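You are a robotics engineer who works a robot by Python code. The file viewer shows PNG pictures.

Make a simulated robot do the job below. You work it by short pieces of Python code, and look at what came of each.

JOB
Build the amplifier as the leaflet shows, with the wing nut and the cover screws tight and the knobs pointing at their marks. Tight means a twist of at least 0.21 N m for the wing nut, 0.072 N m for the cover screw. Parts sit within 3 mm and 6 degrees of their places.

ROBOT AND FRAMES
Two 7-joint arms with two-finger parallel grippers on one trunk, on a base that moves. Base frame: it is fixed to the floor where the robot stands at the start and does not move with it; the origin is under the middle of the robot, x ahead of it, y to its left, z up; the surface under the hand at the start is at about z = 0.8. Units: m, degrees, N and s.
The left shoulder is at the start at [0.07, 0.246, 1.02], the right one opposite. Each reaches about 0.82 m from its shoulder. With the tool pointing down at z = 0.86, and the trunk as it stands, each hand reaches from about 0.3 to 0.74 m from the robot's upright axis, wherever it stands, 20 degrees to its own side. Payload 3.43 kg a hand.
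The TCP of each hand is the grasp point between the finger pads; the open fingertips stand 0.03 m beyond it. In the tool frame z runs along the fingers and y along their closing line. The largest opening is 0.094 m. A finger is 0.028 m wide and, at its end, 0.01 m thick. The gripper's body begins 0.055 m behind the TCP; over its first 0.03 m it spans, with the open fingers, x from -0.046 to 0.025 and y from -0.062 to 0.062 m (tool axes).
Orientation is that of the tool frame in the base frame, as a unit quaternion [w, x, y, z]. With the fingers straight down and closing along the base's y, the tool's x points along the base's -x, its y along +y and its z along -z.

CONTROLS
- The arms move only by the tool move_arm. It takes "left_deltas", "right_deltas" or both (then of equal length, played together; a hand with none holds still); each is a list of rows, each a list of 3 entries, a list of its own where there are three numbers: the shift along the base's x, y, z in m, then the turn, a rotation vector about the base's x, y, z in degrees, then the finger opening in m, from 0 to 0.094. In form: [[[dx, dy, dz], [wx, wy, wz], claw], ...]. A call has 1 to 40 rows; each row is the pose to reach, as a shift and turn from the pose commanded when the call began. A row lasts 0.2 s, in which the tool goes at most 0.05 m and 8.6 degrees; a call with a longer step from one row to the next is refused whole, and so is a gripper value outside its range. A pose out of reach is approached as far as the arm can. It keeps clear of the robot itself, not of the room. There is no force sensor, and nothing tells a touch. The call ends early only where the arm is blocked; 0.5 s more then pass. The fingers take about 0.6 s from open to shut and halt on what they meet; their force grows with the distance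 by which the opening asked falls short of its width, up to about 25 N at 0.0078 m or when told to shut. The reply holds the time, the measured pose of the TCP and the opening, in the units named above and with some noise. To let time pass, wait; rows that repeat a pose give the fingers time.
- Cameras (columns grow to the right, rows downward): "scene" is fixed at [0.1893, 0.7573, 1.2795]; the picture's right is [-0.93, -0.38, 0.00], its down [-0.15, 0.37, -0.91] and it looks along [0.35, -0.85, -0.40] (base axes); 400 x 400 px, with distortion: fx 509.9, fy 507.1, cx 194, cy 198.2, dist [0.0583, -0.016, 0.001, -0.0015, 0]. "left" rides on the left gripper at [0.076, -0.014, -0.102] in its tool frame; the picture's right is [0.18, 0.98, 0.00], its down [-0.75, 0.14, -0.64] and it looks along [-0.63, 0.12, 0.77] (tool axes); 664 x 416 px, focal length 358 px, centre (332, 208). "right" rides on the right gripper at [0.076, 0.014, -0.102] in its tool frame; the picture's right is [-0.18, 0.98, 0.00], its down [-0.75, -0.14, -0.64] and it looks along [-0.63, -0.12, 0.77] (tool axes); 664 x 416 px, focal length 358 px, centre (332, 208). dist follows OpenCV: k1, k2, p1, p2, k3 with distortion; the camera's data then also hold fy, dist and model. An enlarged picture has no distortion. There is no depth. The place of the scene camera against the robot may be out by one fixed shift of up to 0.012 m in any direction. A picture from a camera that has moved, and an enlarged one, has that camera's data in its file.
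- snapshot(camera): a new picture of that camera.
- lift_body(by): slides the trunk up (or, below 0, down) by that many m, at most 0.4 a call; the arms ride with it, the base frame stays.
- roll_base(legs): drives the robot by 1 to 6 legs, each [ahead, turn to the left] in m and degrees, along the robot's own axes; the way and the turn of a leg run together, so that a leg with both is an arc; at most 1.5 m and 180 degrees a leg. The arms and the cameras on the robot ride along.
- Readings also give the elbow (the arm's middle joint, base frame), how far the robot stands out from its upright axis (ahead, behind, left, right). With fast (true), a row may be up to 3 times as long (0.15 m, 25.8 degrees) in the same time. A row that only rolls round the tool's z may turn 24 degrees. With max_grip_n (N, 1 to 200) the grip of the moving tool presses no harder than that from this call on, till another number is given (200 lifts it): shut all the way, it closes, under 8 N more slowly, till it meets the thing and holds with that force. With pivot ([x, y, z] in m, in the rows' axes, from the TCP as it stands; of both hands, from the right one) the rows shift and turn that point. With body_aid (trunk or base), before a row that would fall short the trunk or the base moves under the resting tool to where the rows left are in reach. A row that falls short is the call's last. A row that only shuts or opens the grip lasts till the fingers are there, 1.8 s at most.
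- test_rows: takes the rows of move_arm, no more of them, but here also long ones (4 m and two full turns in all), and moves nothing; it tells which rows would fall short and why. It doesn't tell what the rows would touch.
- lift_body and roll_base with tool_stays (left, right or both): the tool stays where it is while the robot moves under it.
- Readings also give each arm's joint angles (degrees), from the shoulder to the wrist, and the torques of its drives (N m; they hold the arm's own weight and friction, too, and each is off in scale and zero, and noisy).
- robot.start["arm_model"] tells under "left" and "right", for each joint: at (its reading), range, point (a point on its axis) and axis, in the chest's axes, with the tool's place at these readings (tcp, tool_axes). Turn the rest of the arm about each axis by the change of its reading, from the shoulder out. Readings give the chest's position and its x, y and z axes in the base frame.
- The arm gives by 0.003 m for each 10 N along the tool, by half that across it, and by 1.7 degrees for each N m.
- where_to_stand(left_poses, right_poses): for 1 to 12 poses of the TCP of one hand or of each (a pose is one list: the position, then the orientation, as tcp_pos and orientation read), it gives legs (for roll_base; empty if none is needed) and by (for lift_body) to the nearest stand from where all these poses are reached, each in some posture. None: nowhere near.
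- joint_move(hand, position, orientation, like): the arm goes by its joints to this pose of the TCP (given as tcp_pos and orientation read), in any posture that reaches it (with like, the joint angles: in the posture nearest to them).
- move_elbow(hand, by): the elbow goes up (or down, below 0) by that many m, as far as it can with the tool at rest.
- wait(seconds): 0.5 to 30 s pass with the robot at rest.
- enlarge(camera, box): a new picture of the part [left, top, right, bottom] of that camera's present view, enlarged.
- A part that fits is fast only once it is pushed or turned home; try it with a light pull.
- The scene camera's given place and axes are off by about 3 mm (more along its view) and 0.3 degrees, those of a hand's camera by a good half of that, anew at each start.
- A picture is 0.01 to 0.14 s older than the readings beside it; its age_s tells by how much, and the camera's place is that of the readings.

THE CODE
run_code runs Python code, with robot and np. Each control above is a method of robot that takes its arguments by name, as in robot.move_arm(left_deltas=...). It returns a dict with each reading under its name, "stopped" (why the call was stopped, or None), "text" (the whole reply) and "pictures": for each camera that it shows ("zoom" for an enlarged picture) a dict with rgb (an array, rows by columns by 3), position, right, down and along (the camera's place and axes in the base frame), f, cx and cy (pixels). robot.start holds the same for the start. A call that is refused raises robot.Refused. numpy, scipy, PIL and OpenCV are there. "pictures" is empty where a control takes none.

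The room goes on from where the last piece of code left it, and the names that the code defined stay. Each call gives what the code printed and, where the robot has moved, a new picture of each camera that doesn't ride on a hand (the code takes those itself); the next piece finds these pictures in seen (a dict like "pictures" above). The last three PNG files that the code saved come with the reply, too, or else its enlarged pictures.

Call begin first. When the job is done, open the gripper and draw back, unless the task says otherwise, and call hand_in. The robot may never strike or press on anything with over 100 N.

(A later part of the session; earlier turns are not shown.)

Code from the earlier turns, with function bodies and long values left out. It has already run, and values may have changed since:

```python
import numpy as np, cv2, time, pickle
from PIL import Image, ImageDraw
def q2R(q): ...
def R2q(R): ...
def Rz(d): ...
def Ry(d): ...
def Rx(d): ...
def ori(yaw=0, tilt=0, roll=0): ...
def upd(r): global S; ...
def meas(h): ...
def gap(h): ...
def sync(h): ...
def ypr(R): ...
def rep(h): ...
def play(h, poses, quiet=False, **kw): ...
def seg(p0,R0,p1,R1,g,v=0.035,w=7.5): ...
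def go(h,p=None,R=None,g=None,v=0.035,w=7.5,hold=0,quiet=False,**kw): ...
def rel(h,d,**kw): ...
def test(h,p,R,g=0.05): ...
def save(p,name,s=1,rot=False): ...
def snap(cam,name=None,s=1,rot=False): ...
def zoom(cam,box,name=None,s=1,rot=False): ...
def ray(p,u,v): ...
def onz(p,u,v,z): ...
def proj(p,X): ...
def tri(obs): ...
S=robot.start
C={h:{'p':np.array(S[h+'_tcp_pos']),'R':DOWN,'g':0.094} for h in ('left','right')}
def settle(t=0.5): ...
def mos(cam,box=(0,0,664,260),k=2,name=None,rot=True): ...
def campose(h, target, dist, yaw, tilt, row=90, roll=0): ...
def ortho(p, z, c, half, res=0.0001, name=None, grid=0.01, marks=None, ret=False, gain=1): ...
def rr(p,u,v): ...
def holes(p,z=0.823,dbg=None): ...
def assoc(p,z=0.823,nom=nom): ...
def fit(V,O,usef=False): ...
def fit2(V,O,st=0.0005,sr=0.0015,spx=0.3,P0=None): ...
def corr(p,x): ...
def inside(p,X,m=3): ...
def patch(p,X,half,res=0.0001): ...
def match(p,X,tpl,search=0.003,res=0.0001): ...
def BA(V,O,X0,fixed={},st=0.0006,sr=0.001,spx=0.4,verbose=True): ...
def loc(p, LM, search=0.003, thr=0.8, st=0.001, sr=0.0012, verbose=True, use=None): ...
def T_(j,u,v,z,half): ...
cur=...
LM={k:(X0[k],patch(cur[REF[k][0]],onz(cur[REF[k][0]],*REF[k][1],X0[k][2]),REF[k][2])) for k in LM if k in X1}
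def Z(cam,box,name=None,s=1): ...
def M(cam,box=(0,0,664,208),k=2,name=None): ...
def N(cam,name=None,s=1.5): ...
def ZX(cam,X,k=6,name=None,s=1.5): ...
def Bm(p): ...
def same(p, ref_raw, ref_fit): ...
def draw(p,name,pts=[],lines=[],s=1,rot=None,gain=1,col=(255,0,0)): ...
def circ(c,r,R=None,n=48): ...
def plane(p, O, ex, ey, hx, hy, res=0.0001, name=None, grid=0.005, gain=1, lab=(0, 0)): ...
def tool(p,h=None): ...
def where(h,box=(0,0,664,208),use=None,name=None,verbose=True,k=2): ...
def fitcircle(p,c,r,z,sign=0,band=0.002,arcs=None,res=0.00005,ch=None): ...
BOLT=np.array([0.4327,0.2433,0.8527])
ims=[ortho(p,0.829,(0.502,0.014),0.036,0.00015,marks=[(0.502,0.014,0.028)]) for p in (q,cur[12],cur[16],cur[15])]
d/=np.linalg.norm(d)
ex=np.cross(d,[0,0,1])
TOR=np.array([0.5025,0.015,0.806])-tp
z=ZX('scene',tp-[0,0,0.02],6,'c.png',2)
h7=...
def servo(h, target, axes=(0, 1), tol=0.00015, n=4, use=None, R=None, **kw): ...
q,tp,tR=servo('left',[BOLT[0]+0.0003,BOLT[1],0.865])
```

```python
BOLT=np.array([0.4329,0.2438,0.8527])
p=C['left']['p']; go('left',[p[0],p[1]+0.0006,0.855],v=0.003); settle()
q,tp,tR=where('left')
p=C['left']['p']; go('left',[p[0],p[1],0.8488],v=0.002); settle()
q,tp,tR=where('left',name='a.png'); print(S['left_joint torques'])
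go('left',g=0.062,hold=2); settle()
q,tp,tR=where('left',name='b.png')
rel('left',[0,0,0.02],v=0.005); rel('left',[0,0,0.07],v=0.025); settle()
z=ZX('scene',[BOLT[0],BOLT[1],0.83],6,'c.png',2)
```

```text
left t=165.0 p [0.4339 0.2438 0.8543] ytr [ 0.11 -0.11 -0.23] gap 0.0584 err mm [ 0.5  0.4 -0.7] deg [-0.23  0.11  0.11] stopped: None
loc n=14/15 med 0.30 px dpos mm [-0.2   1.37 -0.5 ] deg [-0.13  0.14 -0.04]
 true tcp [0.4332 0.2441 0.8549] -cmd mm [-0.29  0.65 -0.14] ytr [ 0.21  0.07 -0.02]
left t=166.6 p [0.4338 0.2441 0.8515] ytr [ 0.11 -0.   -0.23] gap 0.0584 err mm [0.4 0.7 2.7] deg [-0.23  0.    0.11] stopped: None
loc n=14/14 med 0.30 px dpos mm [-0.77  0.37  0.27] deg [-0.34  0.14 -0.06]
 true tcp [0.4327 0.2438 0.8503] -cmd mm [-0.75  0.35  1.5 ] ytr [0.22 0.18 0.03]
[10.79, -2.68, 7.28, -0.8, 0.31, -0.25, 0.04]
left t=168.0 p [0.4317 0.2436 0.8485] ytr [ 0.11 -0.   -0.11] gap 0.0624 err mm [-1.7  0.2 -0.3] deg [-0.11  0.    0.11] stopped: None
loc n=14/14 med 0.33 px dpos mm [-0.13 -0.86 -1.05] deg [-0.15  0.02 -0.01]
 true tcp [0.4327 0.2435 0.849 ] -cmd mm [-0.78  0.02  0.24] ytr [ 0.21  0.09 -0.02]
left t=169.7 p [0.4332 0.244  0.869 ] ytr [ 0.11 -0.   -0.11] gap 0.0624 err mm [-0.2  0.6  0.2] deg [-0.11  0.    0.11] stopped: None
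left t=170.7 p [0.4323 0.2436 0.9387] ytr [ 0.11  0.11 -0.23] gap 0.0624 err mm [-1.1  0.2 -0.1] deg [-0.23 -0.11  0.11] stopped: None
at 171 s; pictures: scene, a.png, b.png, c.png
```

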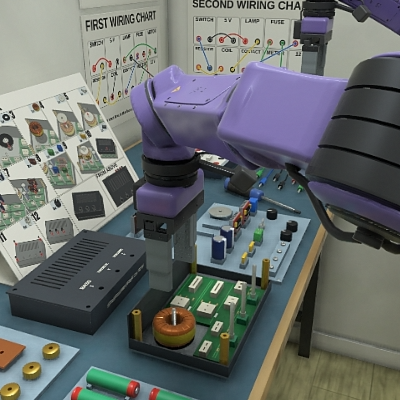

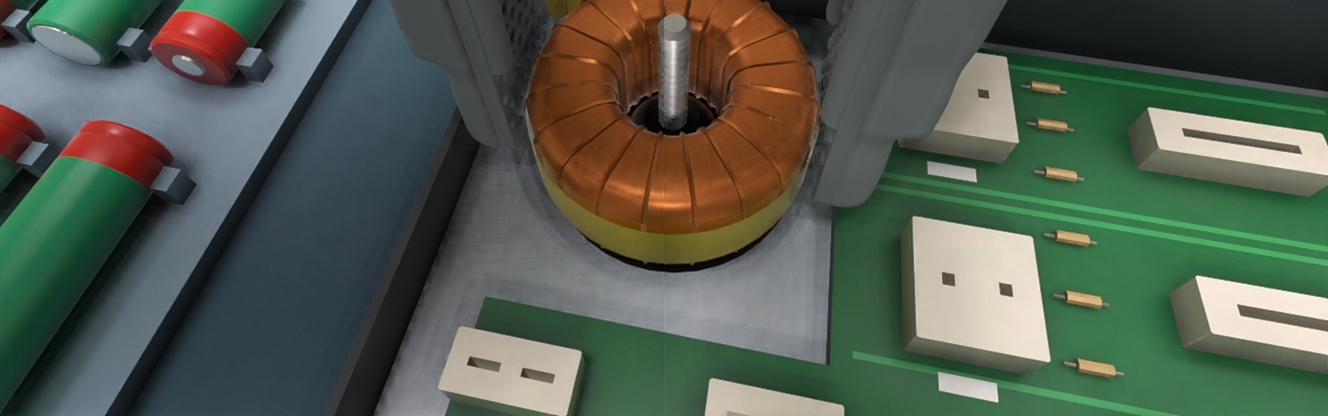

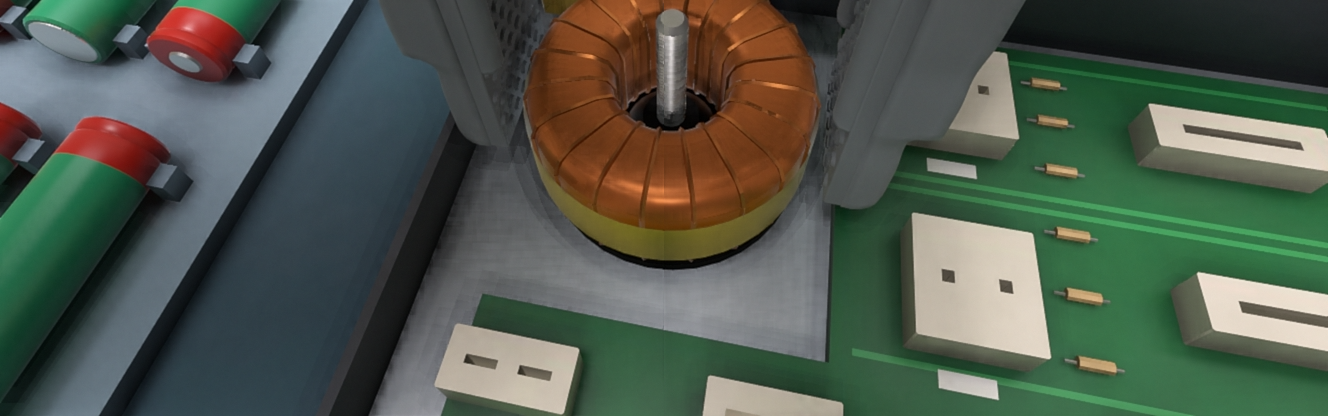

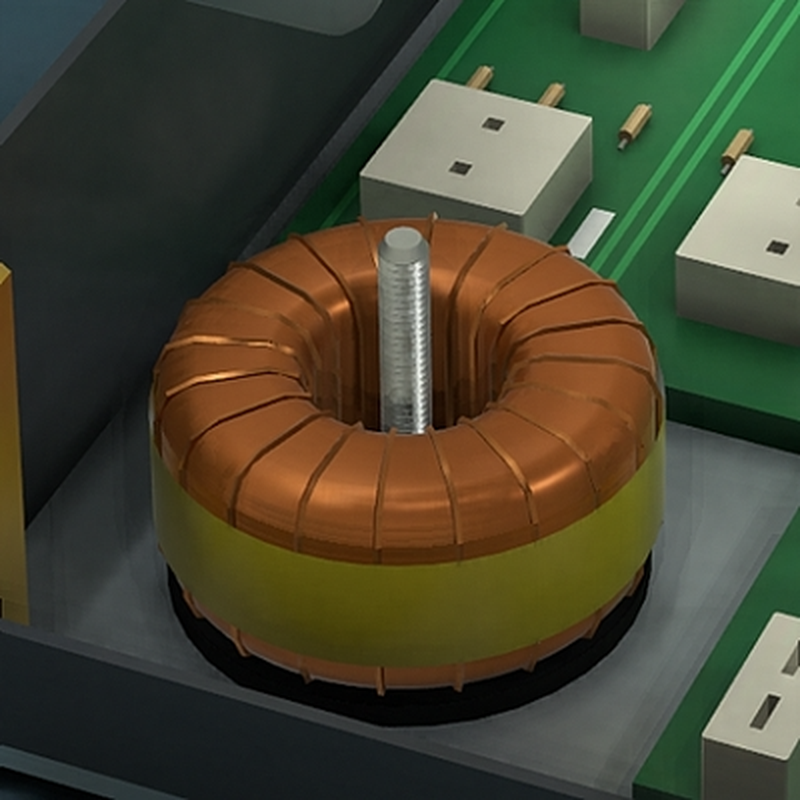

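```python
go('left',[0.46,0.10,0.96],g=0.06); go('left',[0.5053,-0.1394,0.95]); go('left',[0.5053,-0.1394,0.87],v=0.025); settle()
q,tp,tR=where('left',name='a.png')
c,r,e=fitcircle(q,(0.5053,-0.1394),0.025,0.8163,-1,arcs=[(-110,110)],band=0.003); print(c,r,e,(c-tp)*1000)
c2,r2,e=fitcircle(q,c,0.0033,0.8163,0,band=0.001); print(c2,r2,e)
ortho(q,0.8163,c,0.03,0.0001,'b.png',marks=[(c[0],c[1],r),(c2[0],c2[1],r2)])
```

```text
left t=172.8 p [0.4609 0.0997 0.9595] ytr [ 0.11 -0.   -0.11] gap 0.0596 err mm [ 0.9 -0.3 -0.5] deg [-0.11  0.    0.11] stopped: None
left t=174.8 p [ 0.5047 -0.1377  0.9484] ytr [ 0.11 -0.11 -0.11] gap 0.0596 err mm [-0.6  1.7 -1.6] deg [-0.11  0.11  0.11] stopped: None
left t=176.2 p [ 0.5038 -0.1387  0.8706] ytr [ 0.11 -0.   -0.11] gap 0.0596 err mm [-1.5  0.7  0.6] deg [-0.11  0.    0.11] stopped: None
loc n=2/2 med 0.15 px dpos mm [ 0.55  1.18 -0.04] deg [-0.04  0.03 -0.15]
 true tcp [ 0.5051 -0.1384  0.8703] -cmd mm [-0.19  1.02  0.34] ytr [ 0.28  0.18 -0.17]
[ 0.5054 -0.1387  0.8163] 0.024004452389489915 0.026642654962249702 [  0.2632  -0.3542 -54.045 ]
[ 0.5051 -0.1388  0.8163] 0.0031717440157746943 0.06211236064218193
at 177 s; pictures: scene, a.png, b.png
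```

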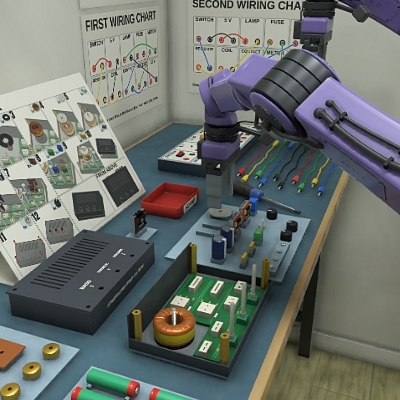

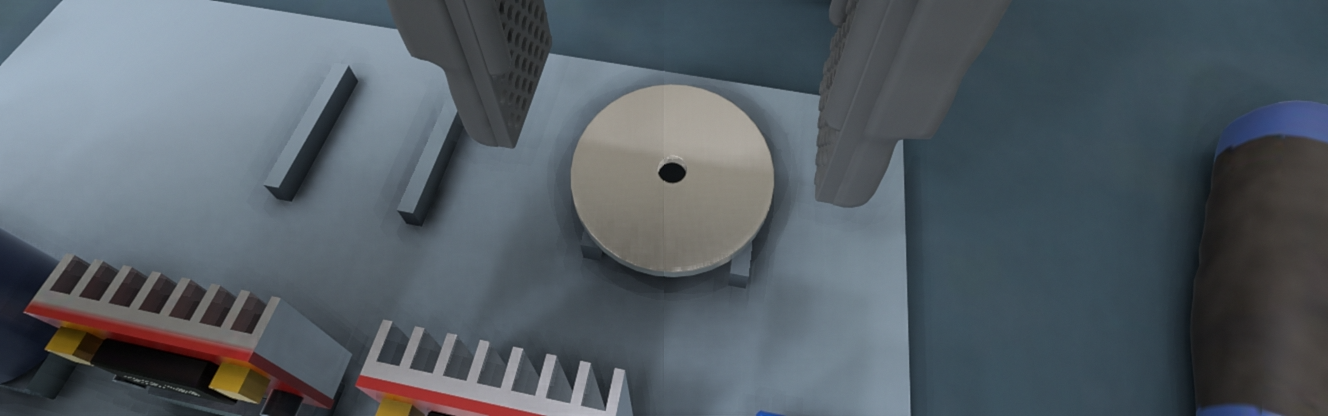

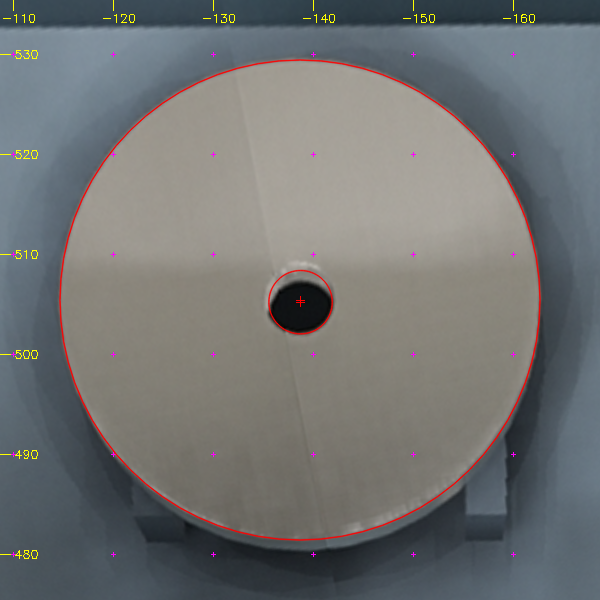

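```python
p=C['left']['p']; go('left',[p[0]+0.0003,p[1]-0.0004,0.8408],g=0.056,v=0.01); settle()
q,tp,tR=where('left',verbose=False)
c,r,e=fitcircle(q,(0.5053,-0.1394),0.024,0.8163,-1,arcs=[(-70,70)],band=0.002); print(c,r,e,(c-tp)*1000)
go('left',g=0.0,max_grip_n=15); settle()
rel('left',[0,0,0.012],v=0.004); rel('left',[0,0,0.09],v=0.025); settle()
q,tp,tR=where('left',name='a.png',box=(0,0,664,208))
zz=Z('left',[277,105,388,175],'b.png',1.5)
z=ZX('scene',tp-[0,0,0.02],6,'c.png',2)
```

```text
left t=177.8 p [ 0.5061 -0.14    0.84  ] ytr [ 0.11 -0.11 -0.11] gap 0.0558 err mm [ 0.5 -0.2 -0.8] deg [-0.11  0.11  0.11] stopped: None
loc: too few landmarks ['t_disc']
[ 0.5046 -0.1389  0.8163] 0.023883591324483013 0.025984017893965553 [ -0.6236   0.2137 -23.6782]
left t=179.3 p [ 0.506  -0.1398  0.84  ] ytr [ 0.11 -0.   -0.11] gap 0.0476 err mm [ 0.4  0.  -0.8] deg [-0.11  0.    0.11] stopped: None
left t=180.9 p [ 0.5058 -0.1389  0.8519] ytr [ 0.11 -0.   -0.11] gap 0.0476 err mm [ 0.2  0.9 -0.9] deg [-0.11  0.    0.11] stopped: None
left t=182.2 p [ 0.504  -0.1395  0.9431] ytr [ 0.23 -0.   -0.11] gap 0.0476 err mm [-1.6  0.3  0.3] deg [-0.11  0.    0.23] stopped: None
loc: too few landmarks []
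 true tcp [ 0.5061 -0.1395  0.9426] -cmd mm [ 0.48  0.35 -0.22] ytr [ 0.11  0.01 -0.03]
at 183 s; pictures: scene, a.png, b.png, c.png
```

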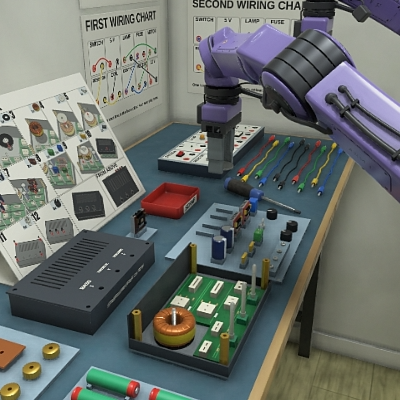

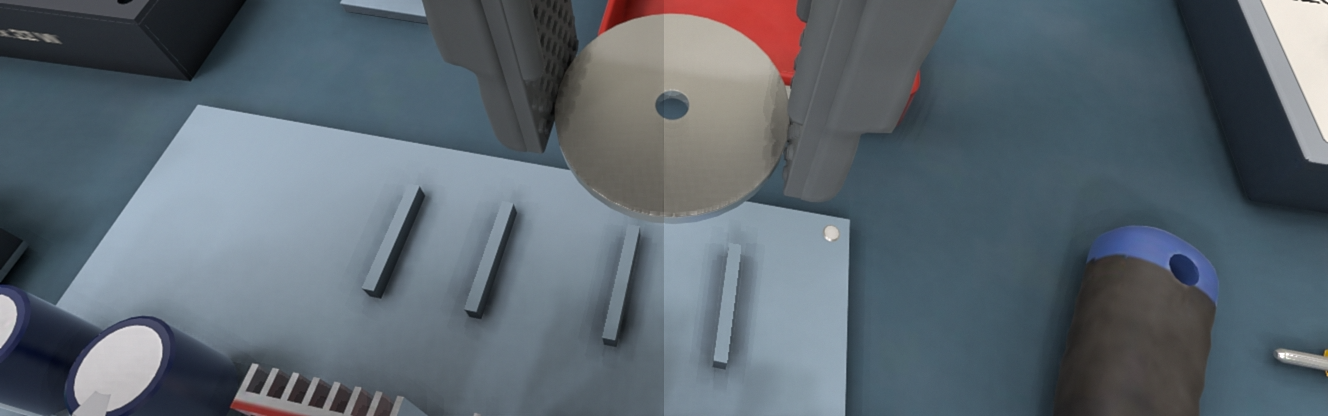

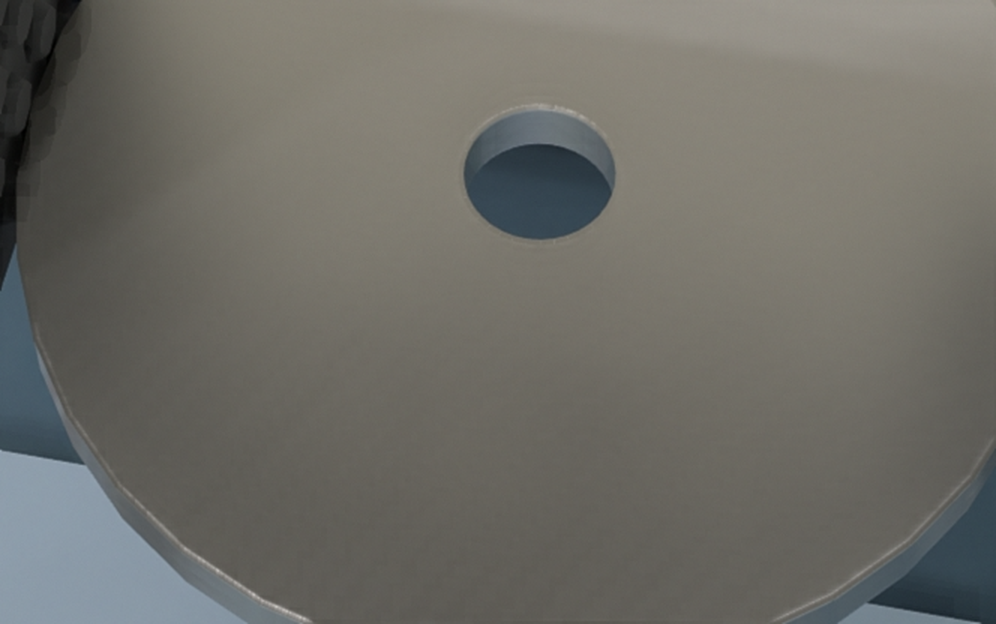

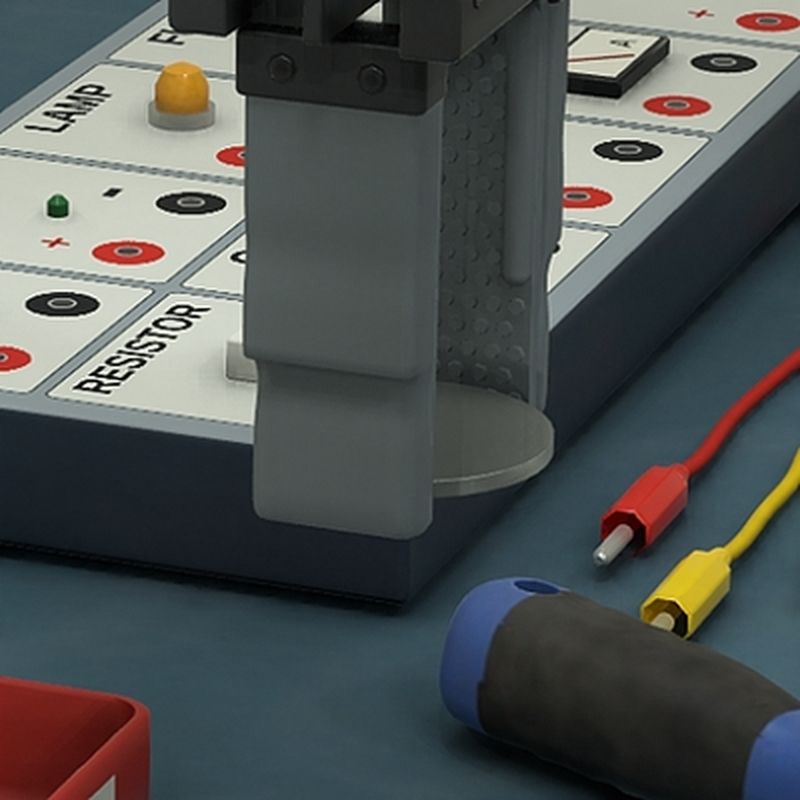

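```python
for k in ('t_pad','t_disc'): LM.pop(k,None)
go('left',[0.45,0.10,0.96]); go('left',[BOLT[0],BOLT[1],0.95]); go('left',[BOLT[0]+0.0006,BOLT[1],0.89],v=0.02); go('left',[BOLT[0]+0.0006,BOLT[1],0.882],v=0.004); settle()
q,tp,tR=where('left')
def ZQ(q,box,name=None,s=1.5): return same(Z(q['cam'],box,name,s),q['raw'],q) if 'raw' in q else Z(q['cam'],box,name,s)
zz=ZQ(q,[277,120,388,190])
c2,r2,e=fitcircle(zz,tp,0.0034,tp[2]-0.0243,0,band=0.001,arcs=[(100,260)]); print(c2,r2,e,c2-tp)
draw(zz,'a.png',lines=[circ(c2,r2),circ(BOLT,0.002),circ(BOLT-[0,0,0.0015],0.003)],s=1.5)
z=ZX('scene',BOLT,6); draw(z,'b.png',pts=[BOLT,c2],s=2)
```

```text
left t=184.9 p [0.4501 0.0998 0.9592] ytr [ 0.11 -0.   -0.11] gap 0.0476 err mm [ 0.1 -0.2 -0.8] deg [-0.11  0.    0.11] stopped: None
left t=186.5 p [0.4333 0.243  0.9494] ytr [ 0.11 -0.   -0.11] gap 0.0476 err mm [ 0.4 -0.8 -0.6] deg [-0.11  0.    0.11] stopped: None
left t=187.8 p [0.4336 0.2467 0.8907] ytr [ 0.11 -0.   -0.11] gap 0.0476 err mm [0.1 2.9 0.7] deg [-0.11  0.    0.11] stopped: None
left t=188.8 p [0.4337 0.244  0.8825] ytr [ 0.11 -0.   -0.11] gap 0.0476 err mm [0.2 0.2 0.5] deg [-0.11  0.    0.11] stopped: None
loc n=14/14 med 0.26 px dpos mm [ 0.12 -0.02 -0.06] deg [-0.06  0.    0.04]
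 true tcp [0.4332 0.2441 0.8819] -cmd mm [-0.28  0.27 -0.14] ytr [0.14 0.03 0.01]
[0.4328 0.244  0.8576] 0.0034092954054275783 0.001720108693238848 [-0.0004 -0.     -0.0243]
at 189 s; pictures: scene, a.png, b.png
```

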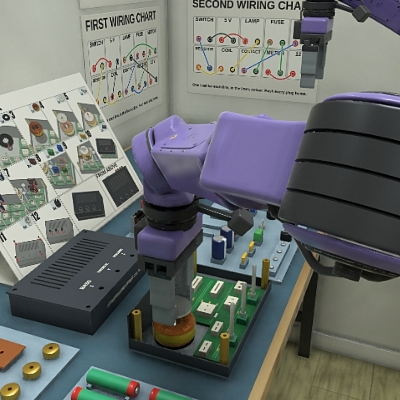

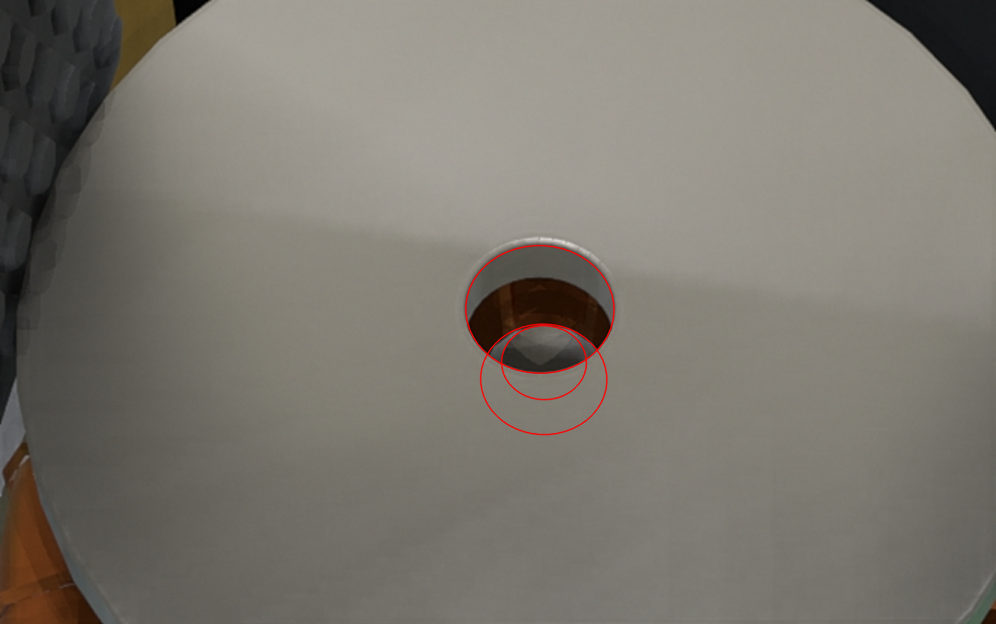

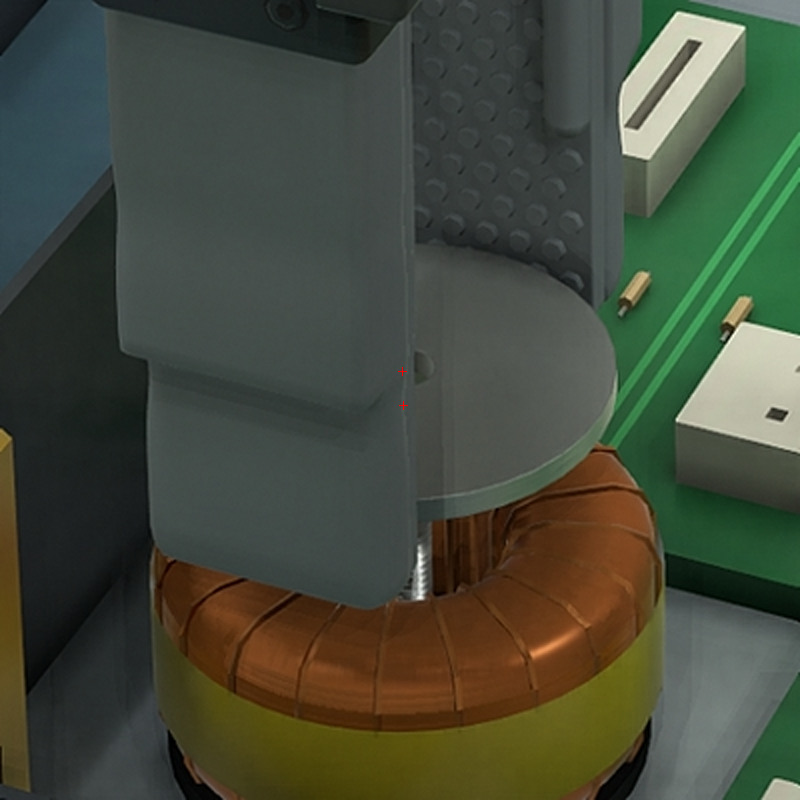

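```python
p=C['left']['p']; go('left',[p[0],p[1]-0.0001,0.875],v=0.002); settle()
q,tp,tR=where('left'); zz=ZQ(q,[277,120,388,190],'a.png',1)
c2,r2,e=fitcircle(zz,tp,0.0034,tp[2]-0.0243,0,band=0.001,arcs=[(100,260)]); print(c2,r2,e,c2-tp)
if abs(c2[0]-tp[0]+0.0004)<0.0005:
    go('left',[p[0],p[1]-0.0001,0.8648],v=0.002); settle()
    q,tp,tR=where('left',name='b.png')
z=ZX('scene',BOLT-[0,0,0.015],6,'c.png',2)
```

```text
left t=190.6 p [0.4322 0.2442 0.876 ] ytr [ 0.11 -0.   -0.11] gap 0.0476 err mm [-1.3  0.5  1. ] deg [-0.11  0.    0.11] stopped: None
loc n=15/15 med 0.31 px dpos mm [-0.23 -0.18 -0.4 ] deg [-0.11  0.01 -0.03]
 true tcp [0.4329 0.2435 0.8753] -cmd mm [-0.6  -0.22  0.26] ytr [0.19 0.05 0.08]
[0.4326 0.2435 0.851 ] 0.003502010239438717 0.0028673022812388156 [-0.0003  0.     -0.0243]
left t=192.8 p [0.4331 0.244  0.8688] ytr [ 0.11  0.11 -0.11] gap 0.0476 err mm [-0.4  0.3  4. ] deg [-0.11 -0.11  0.11] stopped: None
loc n=14/16 med 0.27 px dpos mm [-0.65 -0.43  0.01] deg [-0.31  0.07 -0.09]
 true tcp [0.4329 0.2434 0.8678] -cmd mm [-0.62 -0.33  2.97] ytr [0.18 0.28 0.04]
at 193 s; pictures: scene, a.png, b.png, c.png
```

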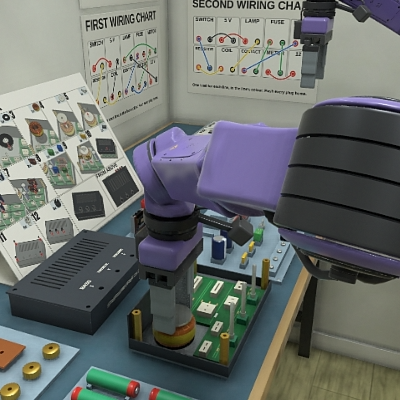

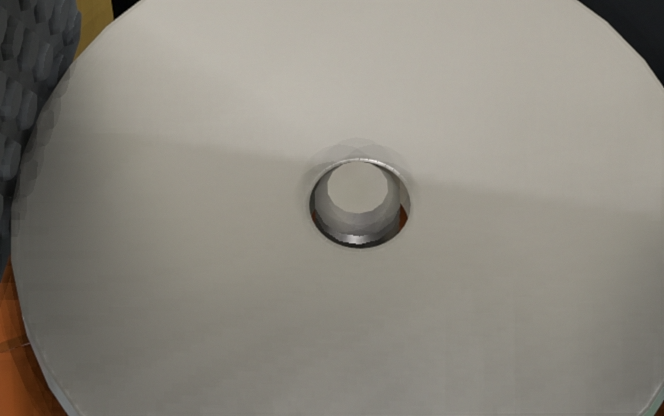

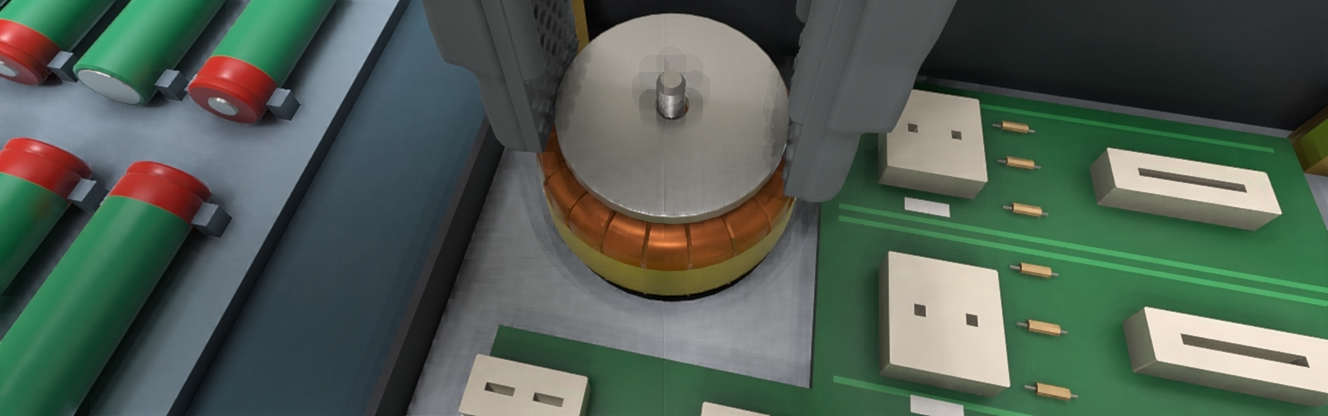

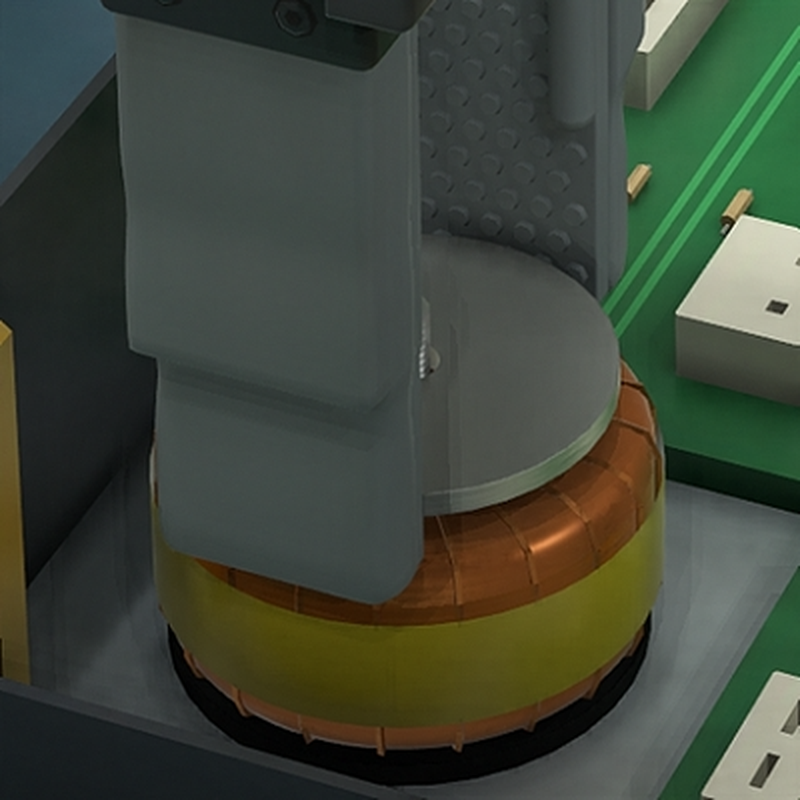

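```python
p=C['left']['p']; go('left',[p[0],p[1],0.8682],v=0.002)
go('left',g=0.054,hold=2); settle()
rel('left',[0,0,0.02],v=0.005); rel('left',[0,0,0.05],v=0.025); settle()
z=ZX('scene',BOLT-[0,0,0.015],6)
d=BOLT-z['position']; d[2]=0; d/=np.linalg.norm(d); ex=np.cross(d,[0,0,1])
plane(z,[BOLT[0],BOLT[1],0.83],ex,(0,0,1),0.04,0.035,0.0001,'a.png',lab=(0,830),gain=1.3)
q,tp,tR=where('left')
zz=same(ZX('left',BOLT-[0,0,0.01],4),q['raw'],q)
for zt in (0.838,0.840,0.842): print(fitcircle(zz,BOLT,0.024,zt,0,arcs=[(-70,70)],band=0.002))
go('left',[0.43,0.10,0.96],g=0.03); go('left',[0.4105,-0.1179,0.95]); go('left',[0.4105,-0.1179,0.90]); settle()
q,tp,tR=where('left')
zz=same(ZX('left',[0.4105,-0.1179,0.815],6,'b.png'),q['raw'],q)
ortho(zz,0.8138,(0.4105,-0.1179),(0.015,0.022),0.00005,'c.png',grid=0.005)
```

```text
left t=193.9 p [0.4332 0.244  0.8689] ytr [ 0.11 -0.   -0.11] gap 0.0476 err mm [-0.3  0.3  0.7] deg [-0.11  0.    0.11] stopped: None
left t=194.8 p [0.4333 0.244  0.8692] ytr [ 0.11 -0.11 -0.11] gap 0.0539 err mm [-0.2  0.3  1. ] deg [-0.11  0.11  0.11] stopped: None
left t=196.6 p [0.433  0.2445 0.8896] ytr [ 0.11 -0.   -0.11] gap 0.0539 err mm [-0.5  0.8  1.4] deg [-0.11  0.    0.11] stopped: None
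left t=197.6 p [0.4332 0.2435 0.9391] ytr [ 0.11 -0.   -0.11] gap 0.0539 err mm [-0.3 -0.2  0.9] deg [-0.11  0.    0.11] stopped: None
loc n=15/15 med 0.17 px dpos mm [-1.8  -1.34 -0.36] deg [-0.02 -0.02  0.03]
 true tcp [0.4325 0.2436 0.9386] -cmd mm [-1.   -0.13  0.35] ytr [0.13 0.02 0.05]
(array([0.4336, 0.2435, 0.838 ]), np.float64(0.024149946411211633), 0.014165447102004736)
(array([0.4328, 0.2433, 0.84  ]), np.float64(0.02392098834489189), 0.017479107649700718)
(array([0.4321, 0.2432, 0.842 ]), np.float64(0.023677368822427852), 0.017479111523263646)
left t=199.6 p [0.4293 0.0997 0.9601] ytr [ 0.11 -0.   -0.11] gap 0.0302 err mm [-0.7 -0.3  0.1] deg [-0.11  0.    0.11] stopped: None
left t=201.6 p [ 0.4096 -0.1187  0.9498] ytr [ 0.11 -0.   -0.11] gap 0.0302 err mm [-0.9 -0.8 -0.2] deg [-0.11  0.    0.11] stopped: None
left t=202.6 p [ 0.4099 -0.1178  0.8983] ytr [ 0.    0.11 -0.23] gap 0.0302 err mm [-0.6  0.1 -1.7] deg [-0.23 -0.11  0.  ] stopped: None
loc n=5/5 med 0.17 px dpos mm [1.35 0.11 0.15] deg [-0.05  0.02  0.03]
 true tcp [ 0.4103 -0.1182  0.8996] -cmd mm [-0.18 -0.34 -0.41] ytr [ 0.11  0.06 -0.09]
at 203 s; pictures: scene, a.png, b.png, c.png
```

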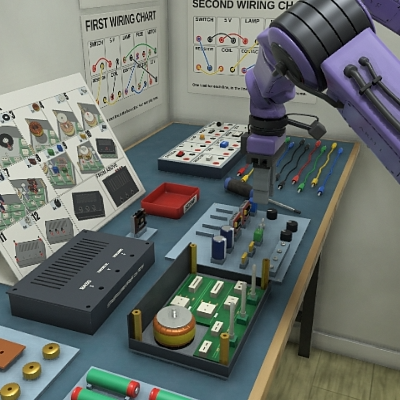

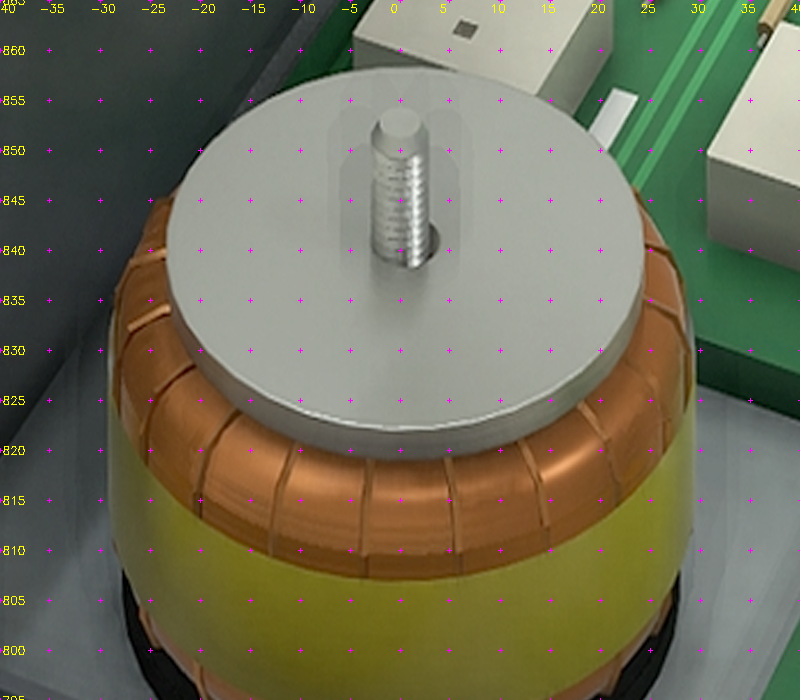

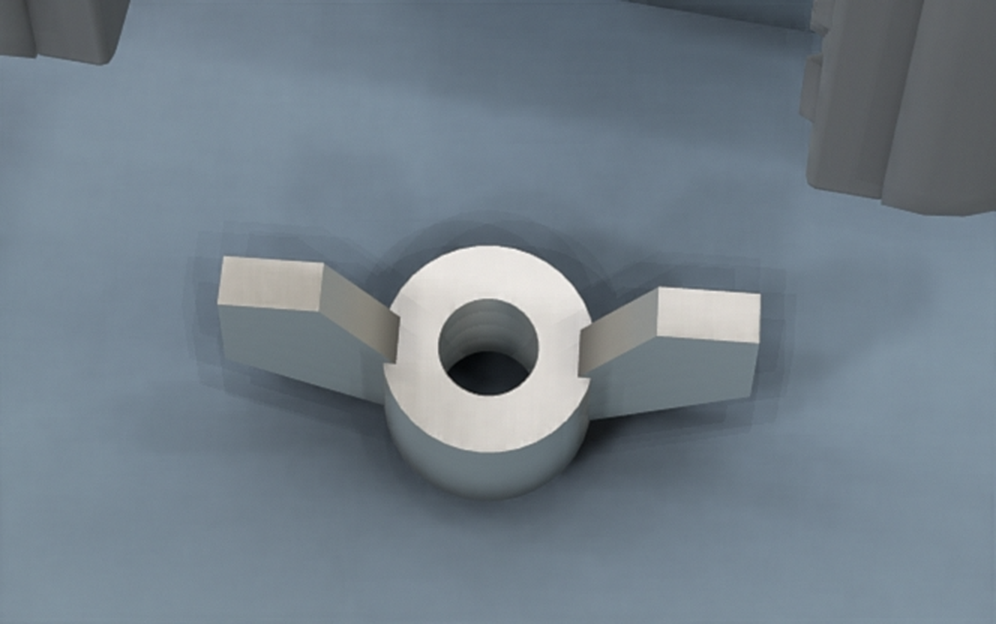

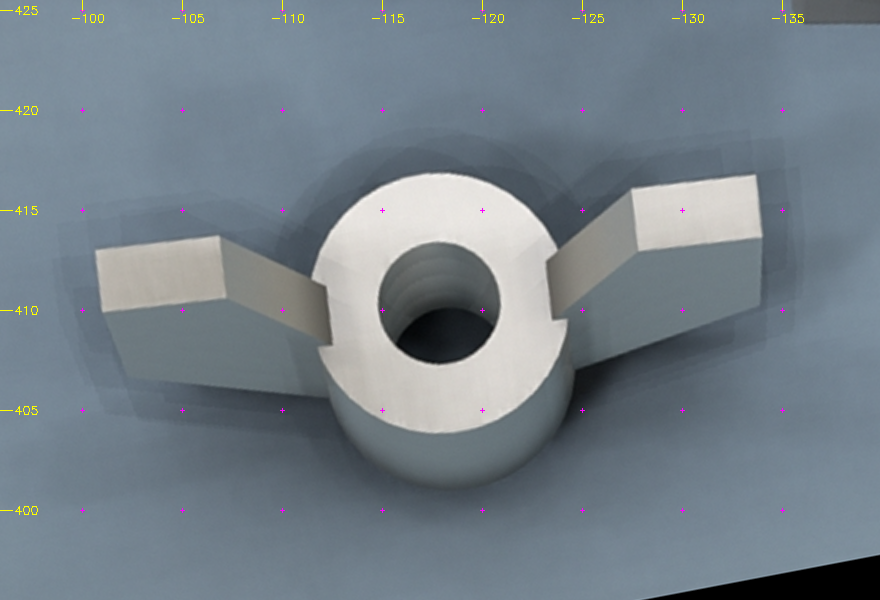

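```python
print(S['left_joint angles'])
NUT=np.array([0.41035,-0.1178,0.8138])
print(test('left',[NUT[0],NUT[1],0.89],ori(96.4,0)))
go('left',[NUT[0],NUT[1],0.91],ori(-83.6,0),g=0.02); print(S['left_joint angles'],S['left_elbow'])
go('left',[NUT[0],NUT[1],0.86],v=0.02); settle()
q,tp,tR=where('left',name='a.png')
zz=same(ZX('left',NUT,6),q['raw'],q)
c,r,e=fitcircle(zz,NUT,0.00305,0.8138,1,band=0.001); print(c,r,e,(c-tp)*1000)
```

```text
[133.3, -9.6, 59.5, 84.5, -16.2, -78.4, 92.3]
left hand would fall short: row 13 (row 13: the arm would meet the robot's body; short by 0.001 m and 7.0 degrees; another posture of the arm reaches the last pose; with body_aid the robot looks for a place from which the rows are in reach)
left t=205.9 p [ 0.4092 -0.118   0.9093] ytr [-83.68  -0.09  -0.24] gap 0.0197 err mm [-1.1 -0.2 -0.7] deg [ 0.07  0.25 -0.08] stopped: None
[116.9, -2.4, 76.7, 83.8, -32.0, -95.9, 25.8] [0.3304, 0.2065, 1.1426]
left t=207.1 p [ 0.4095 -0.1178  0.861 ] ytr [-83.68  -0.09  -0.24] gap 0.0197 err mm [-0.9  0.   1. ] deg [ 0.07  0.25 -0.08] stopped: None
loc n=3/3 med 0.33 px dpos mm [-0.37  0.84  1.66] deg [0.01 0.02 0.  ]
 true tcp [ 0.4108 -0.117   0.8609] -cmd mm [0.43 0.76 0.93] ytr [-83.61  -0.04  -0.21]
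[ 0.4104 -0.1178  0.8138] 0.003074879590954402 6.938893903907228e-15 [ -0.3465  -0.8054 -47.1269]
at 208 s; pictures: scene, a.png
```

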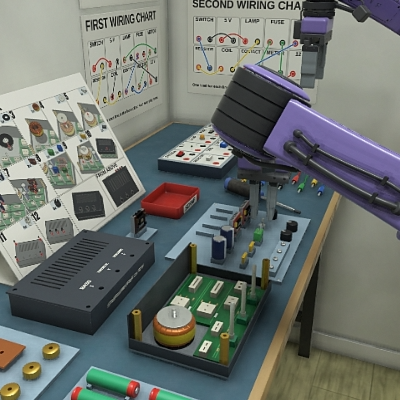

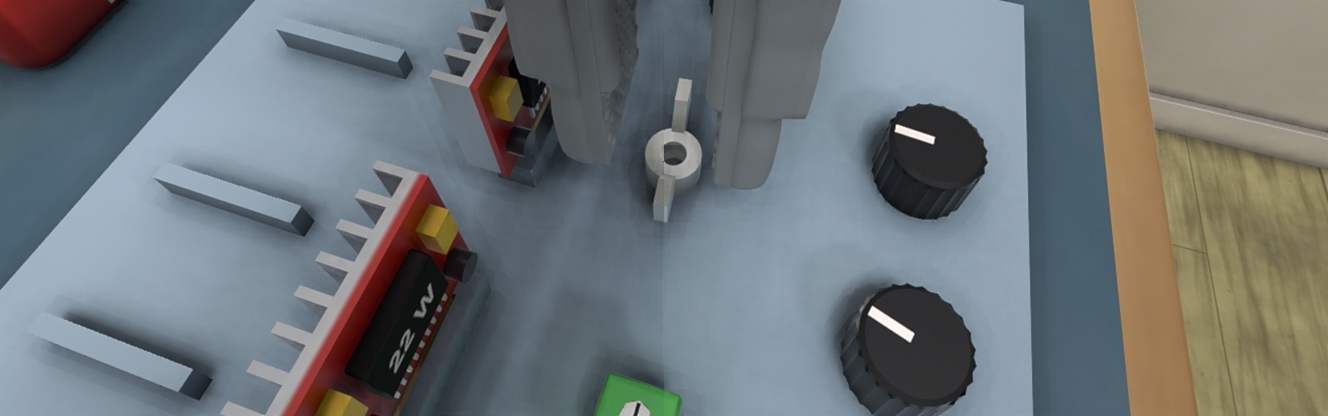

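```python
p=C['left']['p']; go('left',[p[0]-0.0003,p[1]-0.0008,0.8375],g=0.019,v=0.006); settle()
q,tp,tR=where('left')
zz=same(ZX('left',NUT,6),q['raw'],q)
c,r,e=fitcircle(zz,NUT,0.00305,0.8138,1,band=0.001); print(c,r,e,(c-tp)*1000)
go('left',g=0.0,max_grip_n=12); settle()
q,tp,tR=where('left'); zz=same(ZX('left',NUT,6,'a.png',1),q['raw'],q)
c,r,e=fitcircle(zz,NUT,0.00305,0.8138,1,band=0.001); print(c,r,e,(c-tp)*1000)
NOFF=tR.inv().apply(c-tp); print('nut top in tool',NOFF)
rel('left',[0,0,0.012],v=0.004); rel('left',[0,0,0.09],v=0.025); settle()
p_=N('left'); tp,tR=tool(p_); zz=ZX('left',tp+tR.apply(NOFF),6,'b.png',1)
X=tp+tR.apply(NOFF); c,r,e=fitcircle(zz,X,0.00305,X[2],1,band=0.001); print(r,tR.inv().apply(c-tp))
```

```text
left t=208.9 p [ 0.4106 -0.1177  0.8375] ytr [-83.68  -0.09  -0.24] gap 0.0197 err mm [0.6 0.9 0. ] deg [ 0.07  0.25 -0.08] stopped: None
loc n=3/3 med 0.44 px dpos mm [-0.22  1.53  1.12] deg [0.01 0.02 0.03]
 true tcp [ 0.4108 -0.1172  0.8382] -cmd mm [0.78 1.38 0.71] ytr [-83.56  -0.04  -0.13]
[ 0.4104 -0.1178  0.8138] 0.003083165039047133 1.0408340855860843e-14 [ -0.3944  -0.6196 -24.408 ]
left t=210.6 p [ 0.4107 -0.1176  0.8373] ytr [-83.68  -0.09  -0.24] gap 0.0126 err mm [ 0.7  1.  -0.2] deg [ 0.07  0.25 -0.08] stopped: None
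loc n=2/2 med 0.11 px dpos mm [-0.3   1.43  0.74] deg [ 0.01  0.01 -0.02]
 true tcp [ 0.4108 -0.1172  0.8376] -cmd mm [0.76 1.36 0.05] ytr [-83.53  -0.09  -0.17]
[ 0.4108 -0.1175  0.8138] 0.003070427404206087 0.006731340506267985 [ -0.0174  -0.2846 -23.7528]
nut top in tool [-0.0003  0.      0.0238]
left t=212.4 p [ 0.4101 -0.1194  0.8504] ytr [-83.68  -0.18  -0.31] gap 0.0126 err mm [ 0.1 -0.8  0.9] deg [ 0.14  0.33 -0.08] stopped: None
left t=213.8 p [ 0.4096 -0.1186  0.9407] ytr [-83.68  -0.02  -0.32] gap 0.0125 err mm [-0.4  0.   1.2] deg [-0.02  0.32 -0.08] stopped: None
0.0028876845181342293 [-0.0005 -0.0003  0.0238]
at 214 s; pictures: scene, a.png, b.png
```

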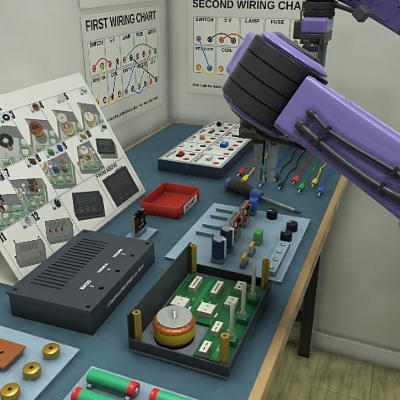

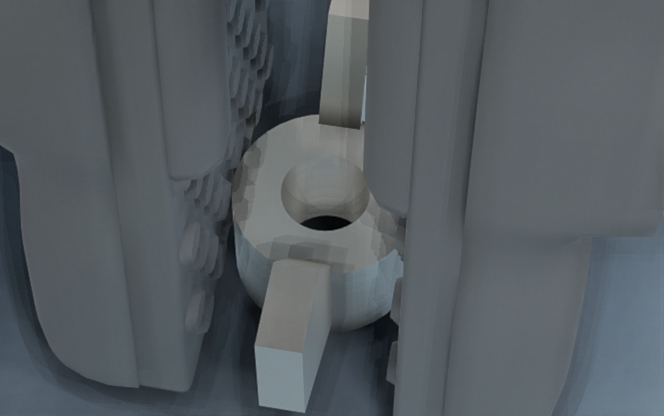

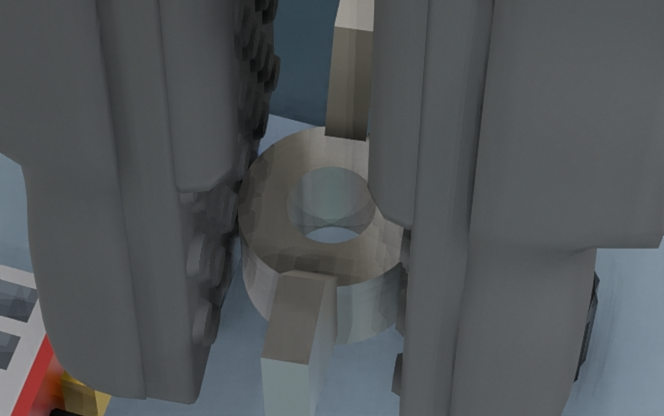

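```python
LM.pop('t_nut',None)
go('left',[0.43,0.08,0.96],ori(-30,0)); go('left',[BOLT[0],BOLT[1],0.95],ori(0,0)); print(S['left_joint angles'])
print(test('left',[BOLT[0],BOLT[1],0.89],ori(90,0),0.0))
go('left',[BOLT[0],BOLT[1],0.92],ori(90,0)); print(S['left_joint angles'],S['left_elbow'])
go('left',[BOLT[0],BOLT[1],0.8865],v=0.008); settle()
q,tp,tR=where('left',name='a.png')
nb=tp+tR.apply(NOFF+[0,0,0.0079]); print('nut base - bolt',(nb-BOLT)*1000)
z=ZX('scene',BOLT,6); draw(z,'b.png',lines=[circ(nb,0.0065),circ(BOLT,0.002)],s=2)
```

```text
left t=216.5 p [0.4312 0.0817 0.9601] ytr [-30.13   0.11   0.03] gap 0.0125 err mm [1.2 1.7 0.1] deg [-0.03 -0.11 -0.13] stopped: None
left t=218.1 p [0.4334 0.2441 0.9499] ytr [ 0.   -0.34  0.23] gap 0.0125 err mm [ 0.5  0.3 -0.1] deg [0.23 0.34 0.  ] stopped: None
[149.1, 53.8, 43.4, 116.0, -29.1, -99.5, 76.9]
every row is in reach
left t=221.0 p [0.4341 0.2442 0.9202] ytr [90.    0.16 -0.16] gap 0.0125 err mm [1.2 0.4 0.2] deg [ 0.16 -0.16  0.  ] stopped: None
[160.6, 39.4, 23.0, 118.3, -26.6, -77.7, 150.5] [0.1683, 0.4223, 1.2272]
left t=222.5 p [0.4331 0.2446 0.8864] ytr [90.    0.16 -0.16] gap 0.0125 err mm [ 0.2  0.8 -0.1] deg [ 0.16 -0.16  0.  ] stopped: None
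loc n=8/8 med 0.19 px dpos mm [-0.75 -0.06 -0.74] deg [-0.07  0.02 -0.01]
 true tcp [0.4323 0.243  0.8866] -cmd mm [-0.64 -0.78  0.09] ytr [90.09  0.23 -0.22]
nut base - bolt [-0.5403 -0.3334  2.2393]
at 223 s; pictures: scene, a.png, b.png
```

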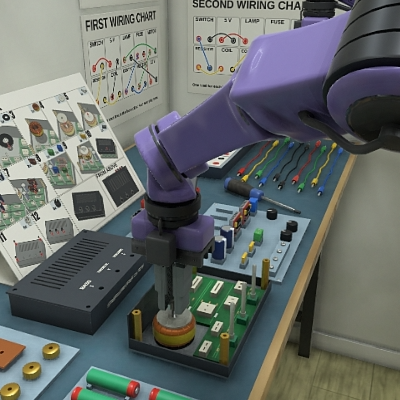

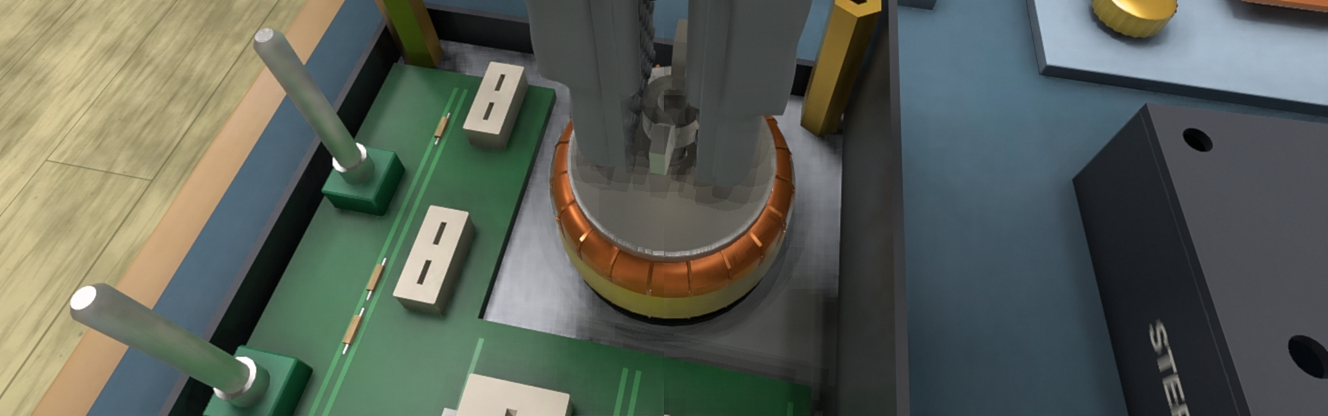

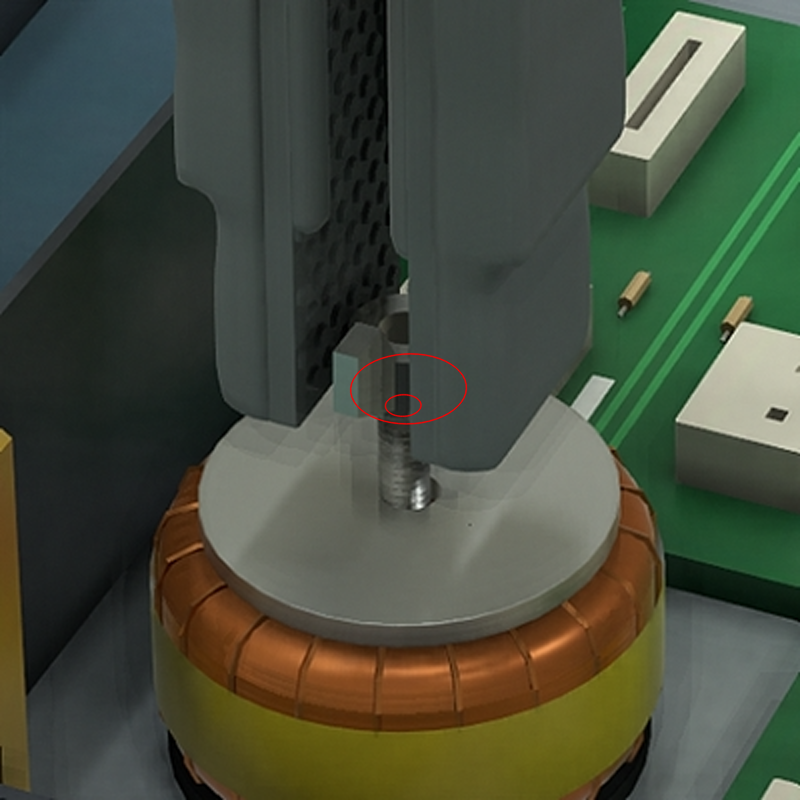

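```python
def nutstate(name=None):
    settle(); q,tp,tR=where('left',verbose=False,name=name)
    nb=tp+tR.apply(NOFF+[0,0,0.0079])
    print('n',q.get('nlm'),'cmd',C['left']['p'],'yaw %.1f'%ypr(C['left']['R'])[0],'true-cmd',np.round((tp-C['left']['p'])*1000,2),'dyaw %.2f'%((ypr(tR)[0]-ypr(C['left']['R'])[0]+180)%360-180),'nut-bolt',np.round((nb-BOLT)*1000,2),'gap',gap('left'),'tq',S['left_joint torques'])
    return q,tp,tR
rel('left',[0.0006,0.0004,-0.0015],quiet=True); nutstate()
for i in range(3):
    rel('left',[0,0,-0.0015],quiet=True); q,tp,tR=nutstate()
zz=ZX('left',tp+tR.apply(NOFF),6,'a.png',1)
z=ZX('scene',BOLT,6,'b.png',2)
```

```text
n 8 cmd [0.4335 0.2442 0.885 ] yaw 90.0 true-cmd [-0.98 -1.22  0.4 ] dyaw 0.08 nut-bolt [-0.34 -0.37  1.05] gap 0.0125 tq [10.87, -2.59, 5.74, -3.28, -0.02, -0.27, 0.07]
n 8 cmd [0.4335 0.2442 0.8835] yaw 90.0 true-cmd [-0.22 -1.14 -0.16] dyaw 0.06 nut-bolt [ 0.45 -0.27 -1.01] gap 0.0125 tq [10.9, -2.77, 5.52, -3.28, 0.01, -0.28, 0.02]
n 8 cmd [0.4335 0.2442 0.882 ] yaw 90.0 true-cmd [-0.37 -1.14  0.42] dyaw 0.08 nut-bolt [ 0.33 -0.27 -1.93] gap 0.0125 tq [10.31, -2.39, 5.27, -3.32, -0.06, -0.23, 0.06]
n 8 cmd [0.4335 0.2442 0.8805] yaw 90.0 true-cmd [-0.46 -1.13  0.69] dyaw 0.10 nut-bolt [ 0.2  -0.26 -3.16] gap 0.0125 tq [10.61, -2.35, 5.54, -3.41, -0.09, -0.12, 0.06]
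at 227 s; pictures: scene, a.png, b.png
```

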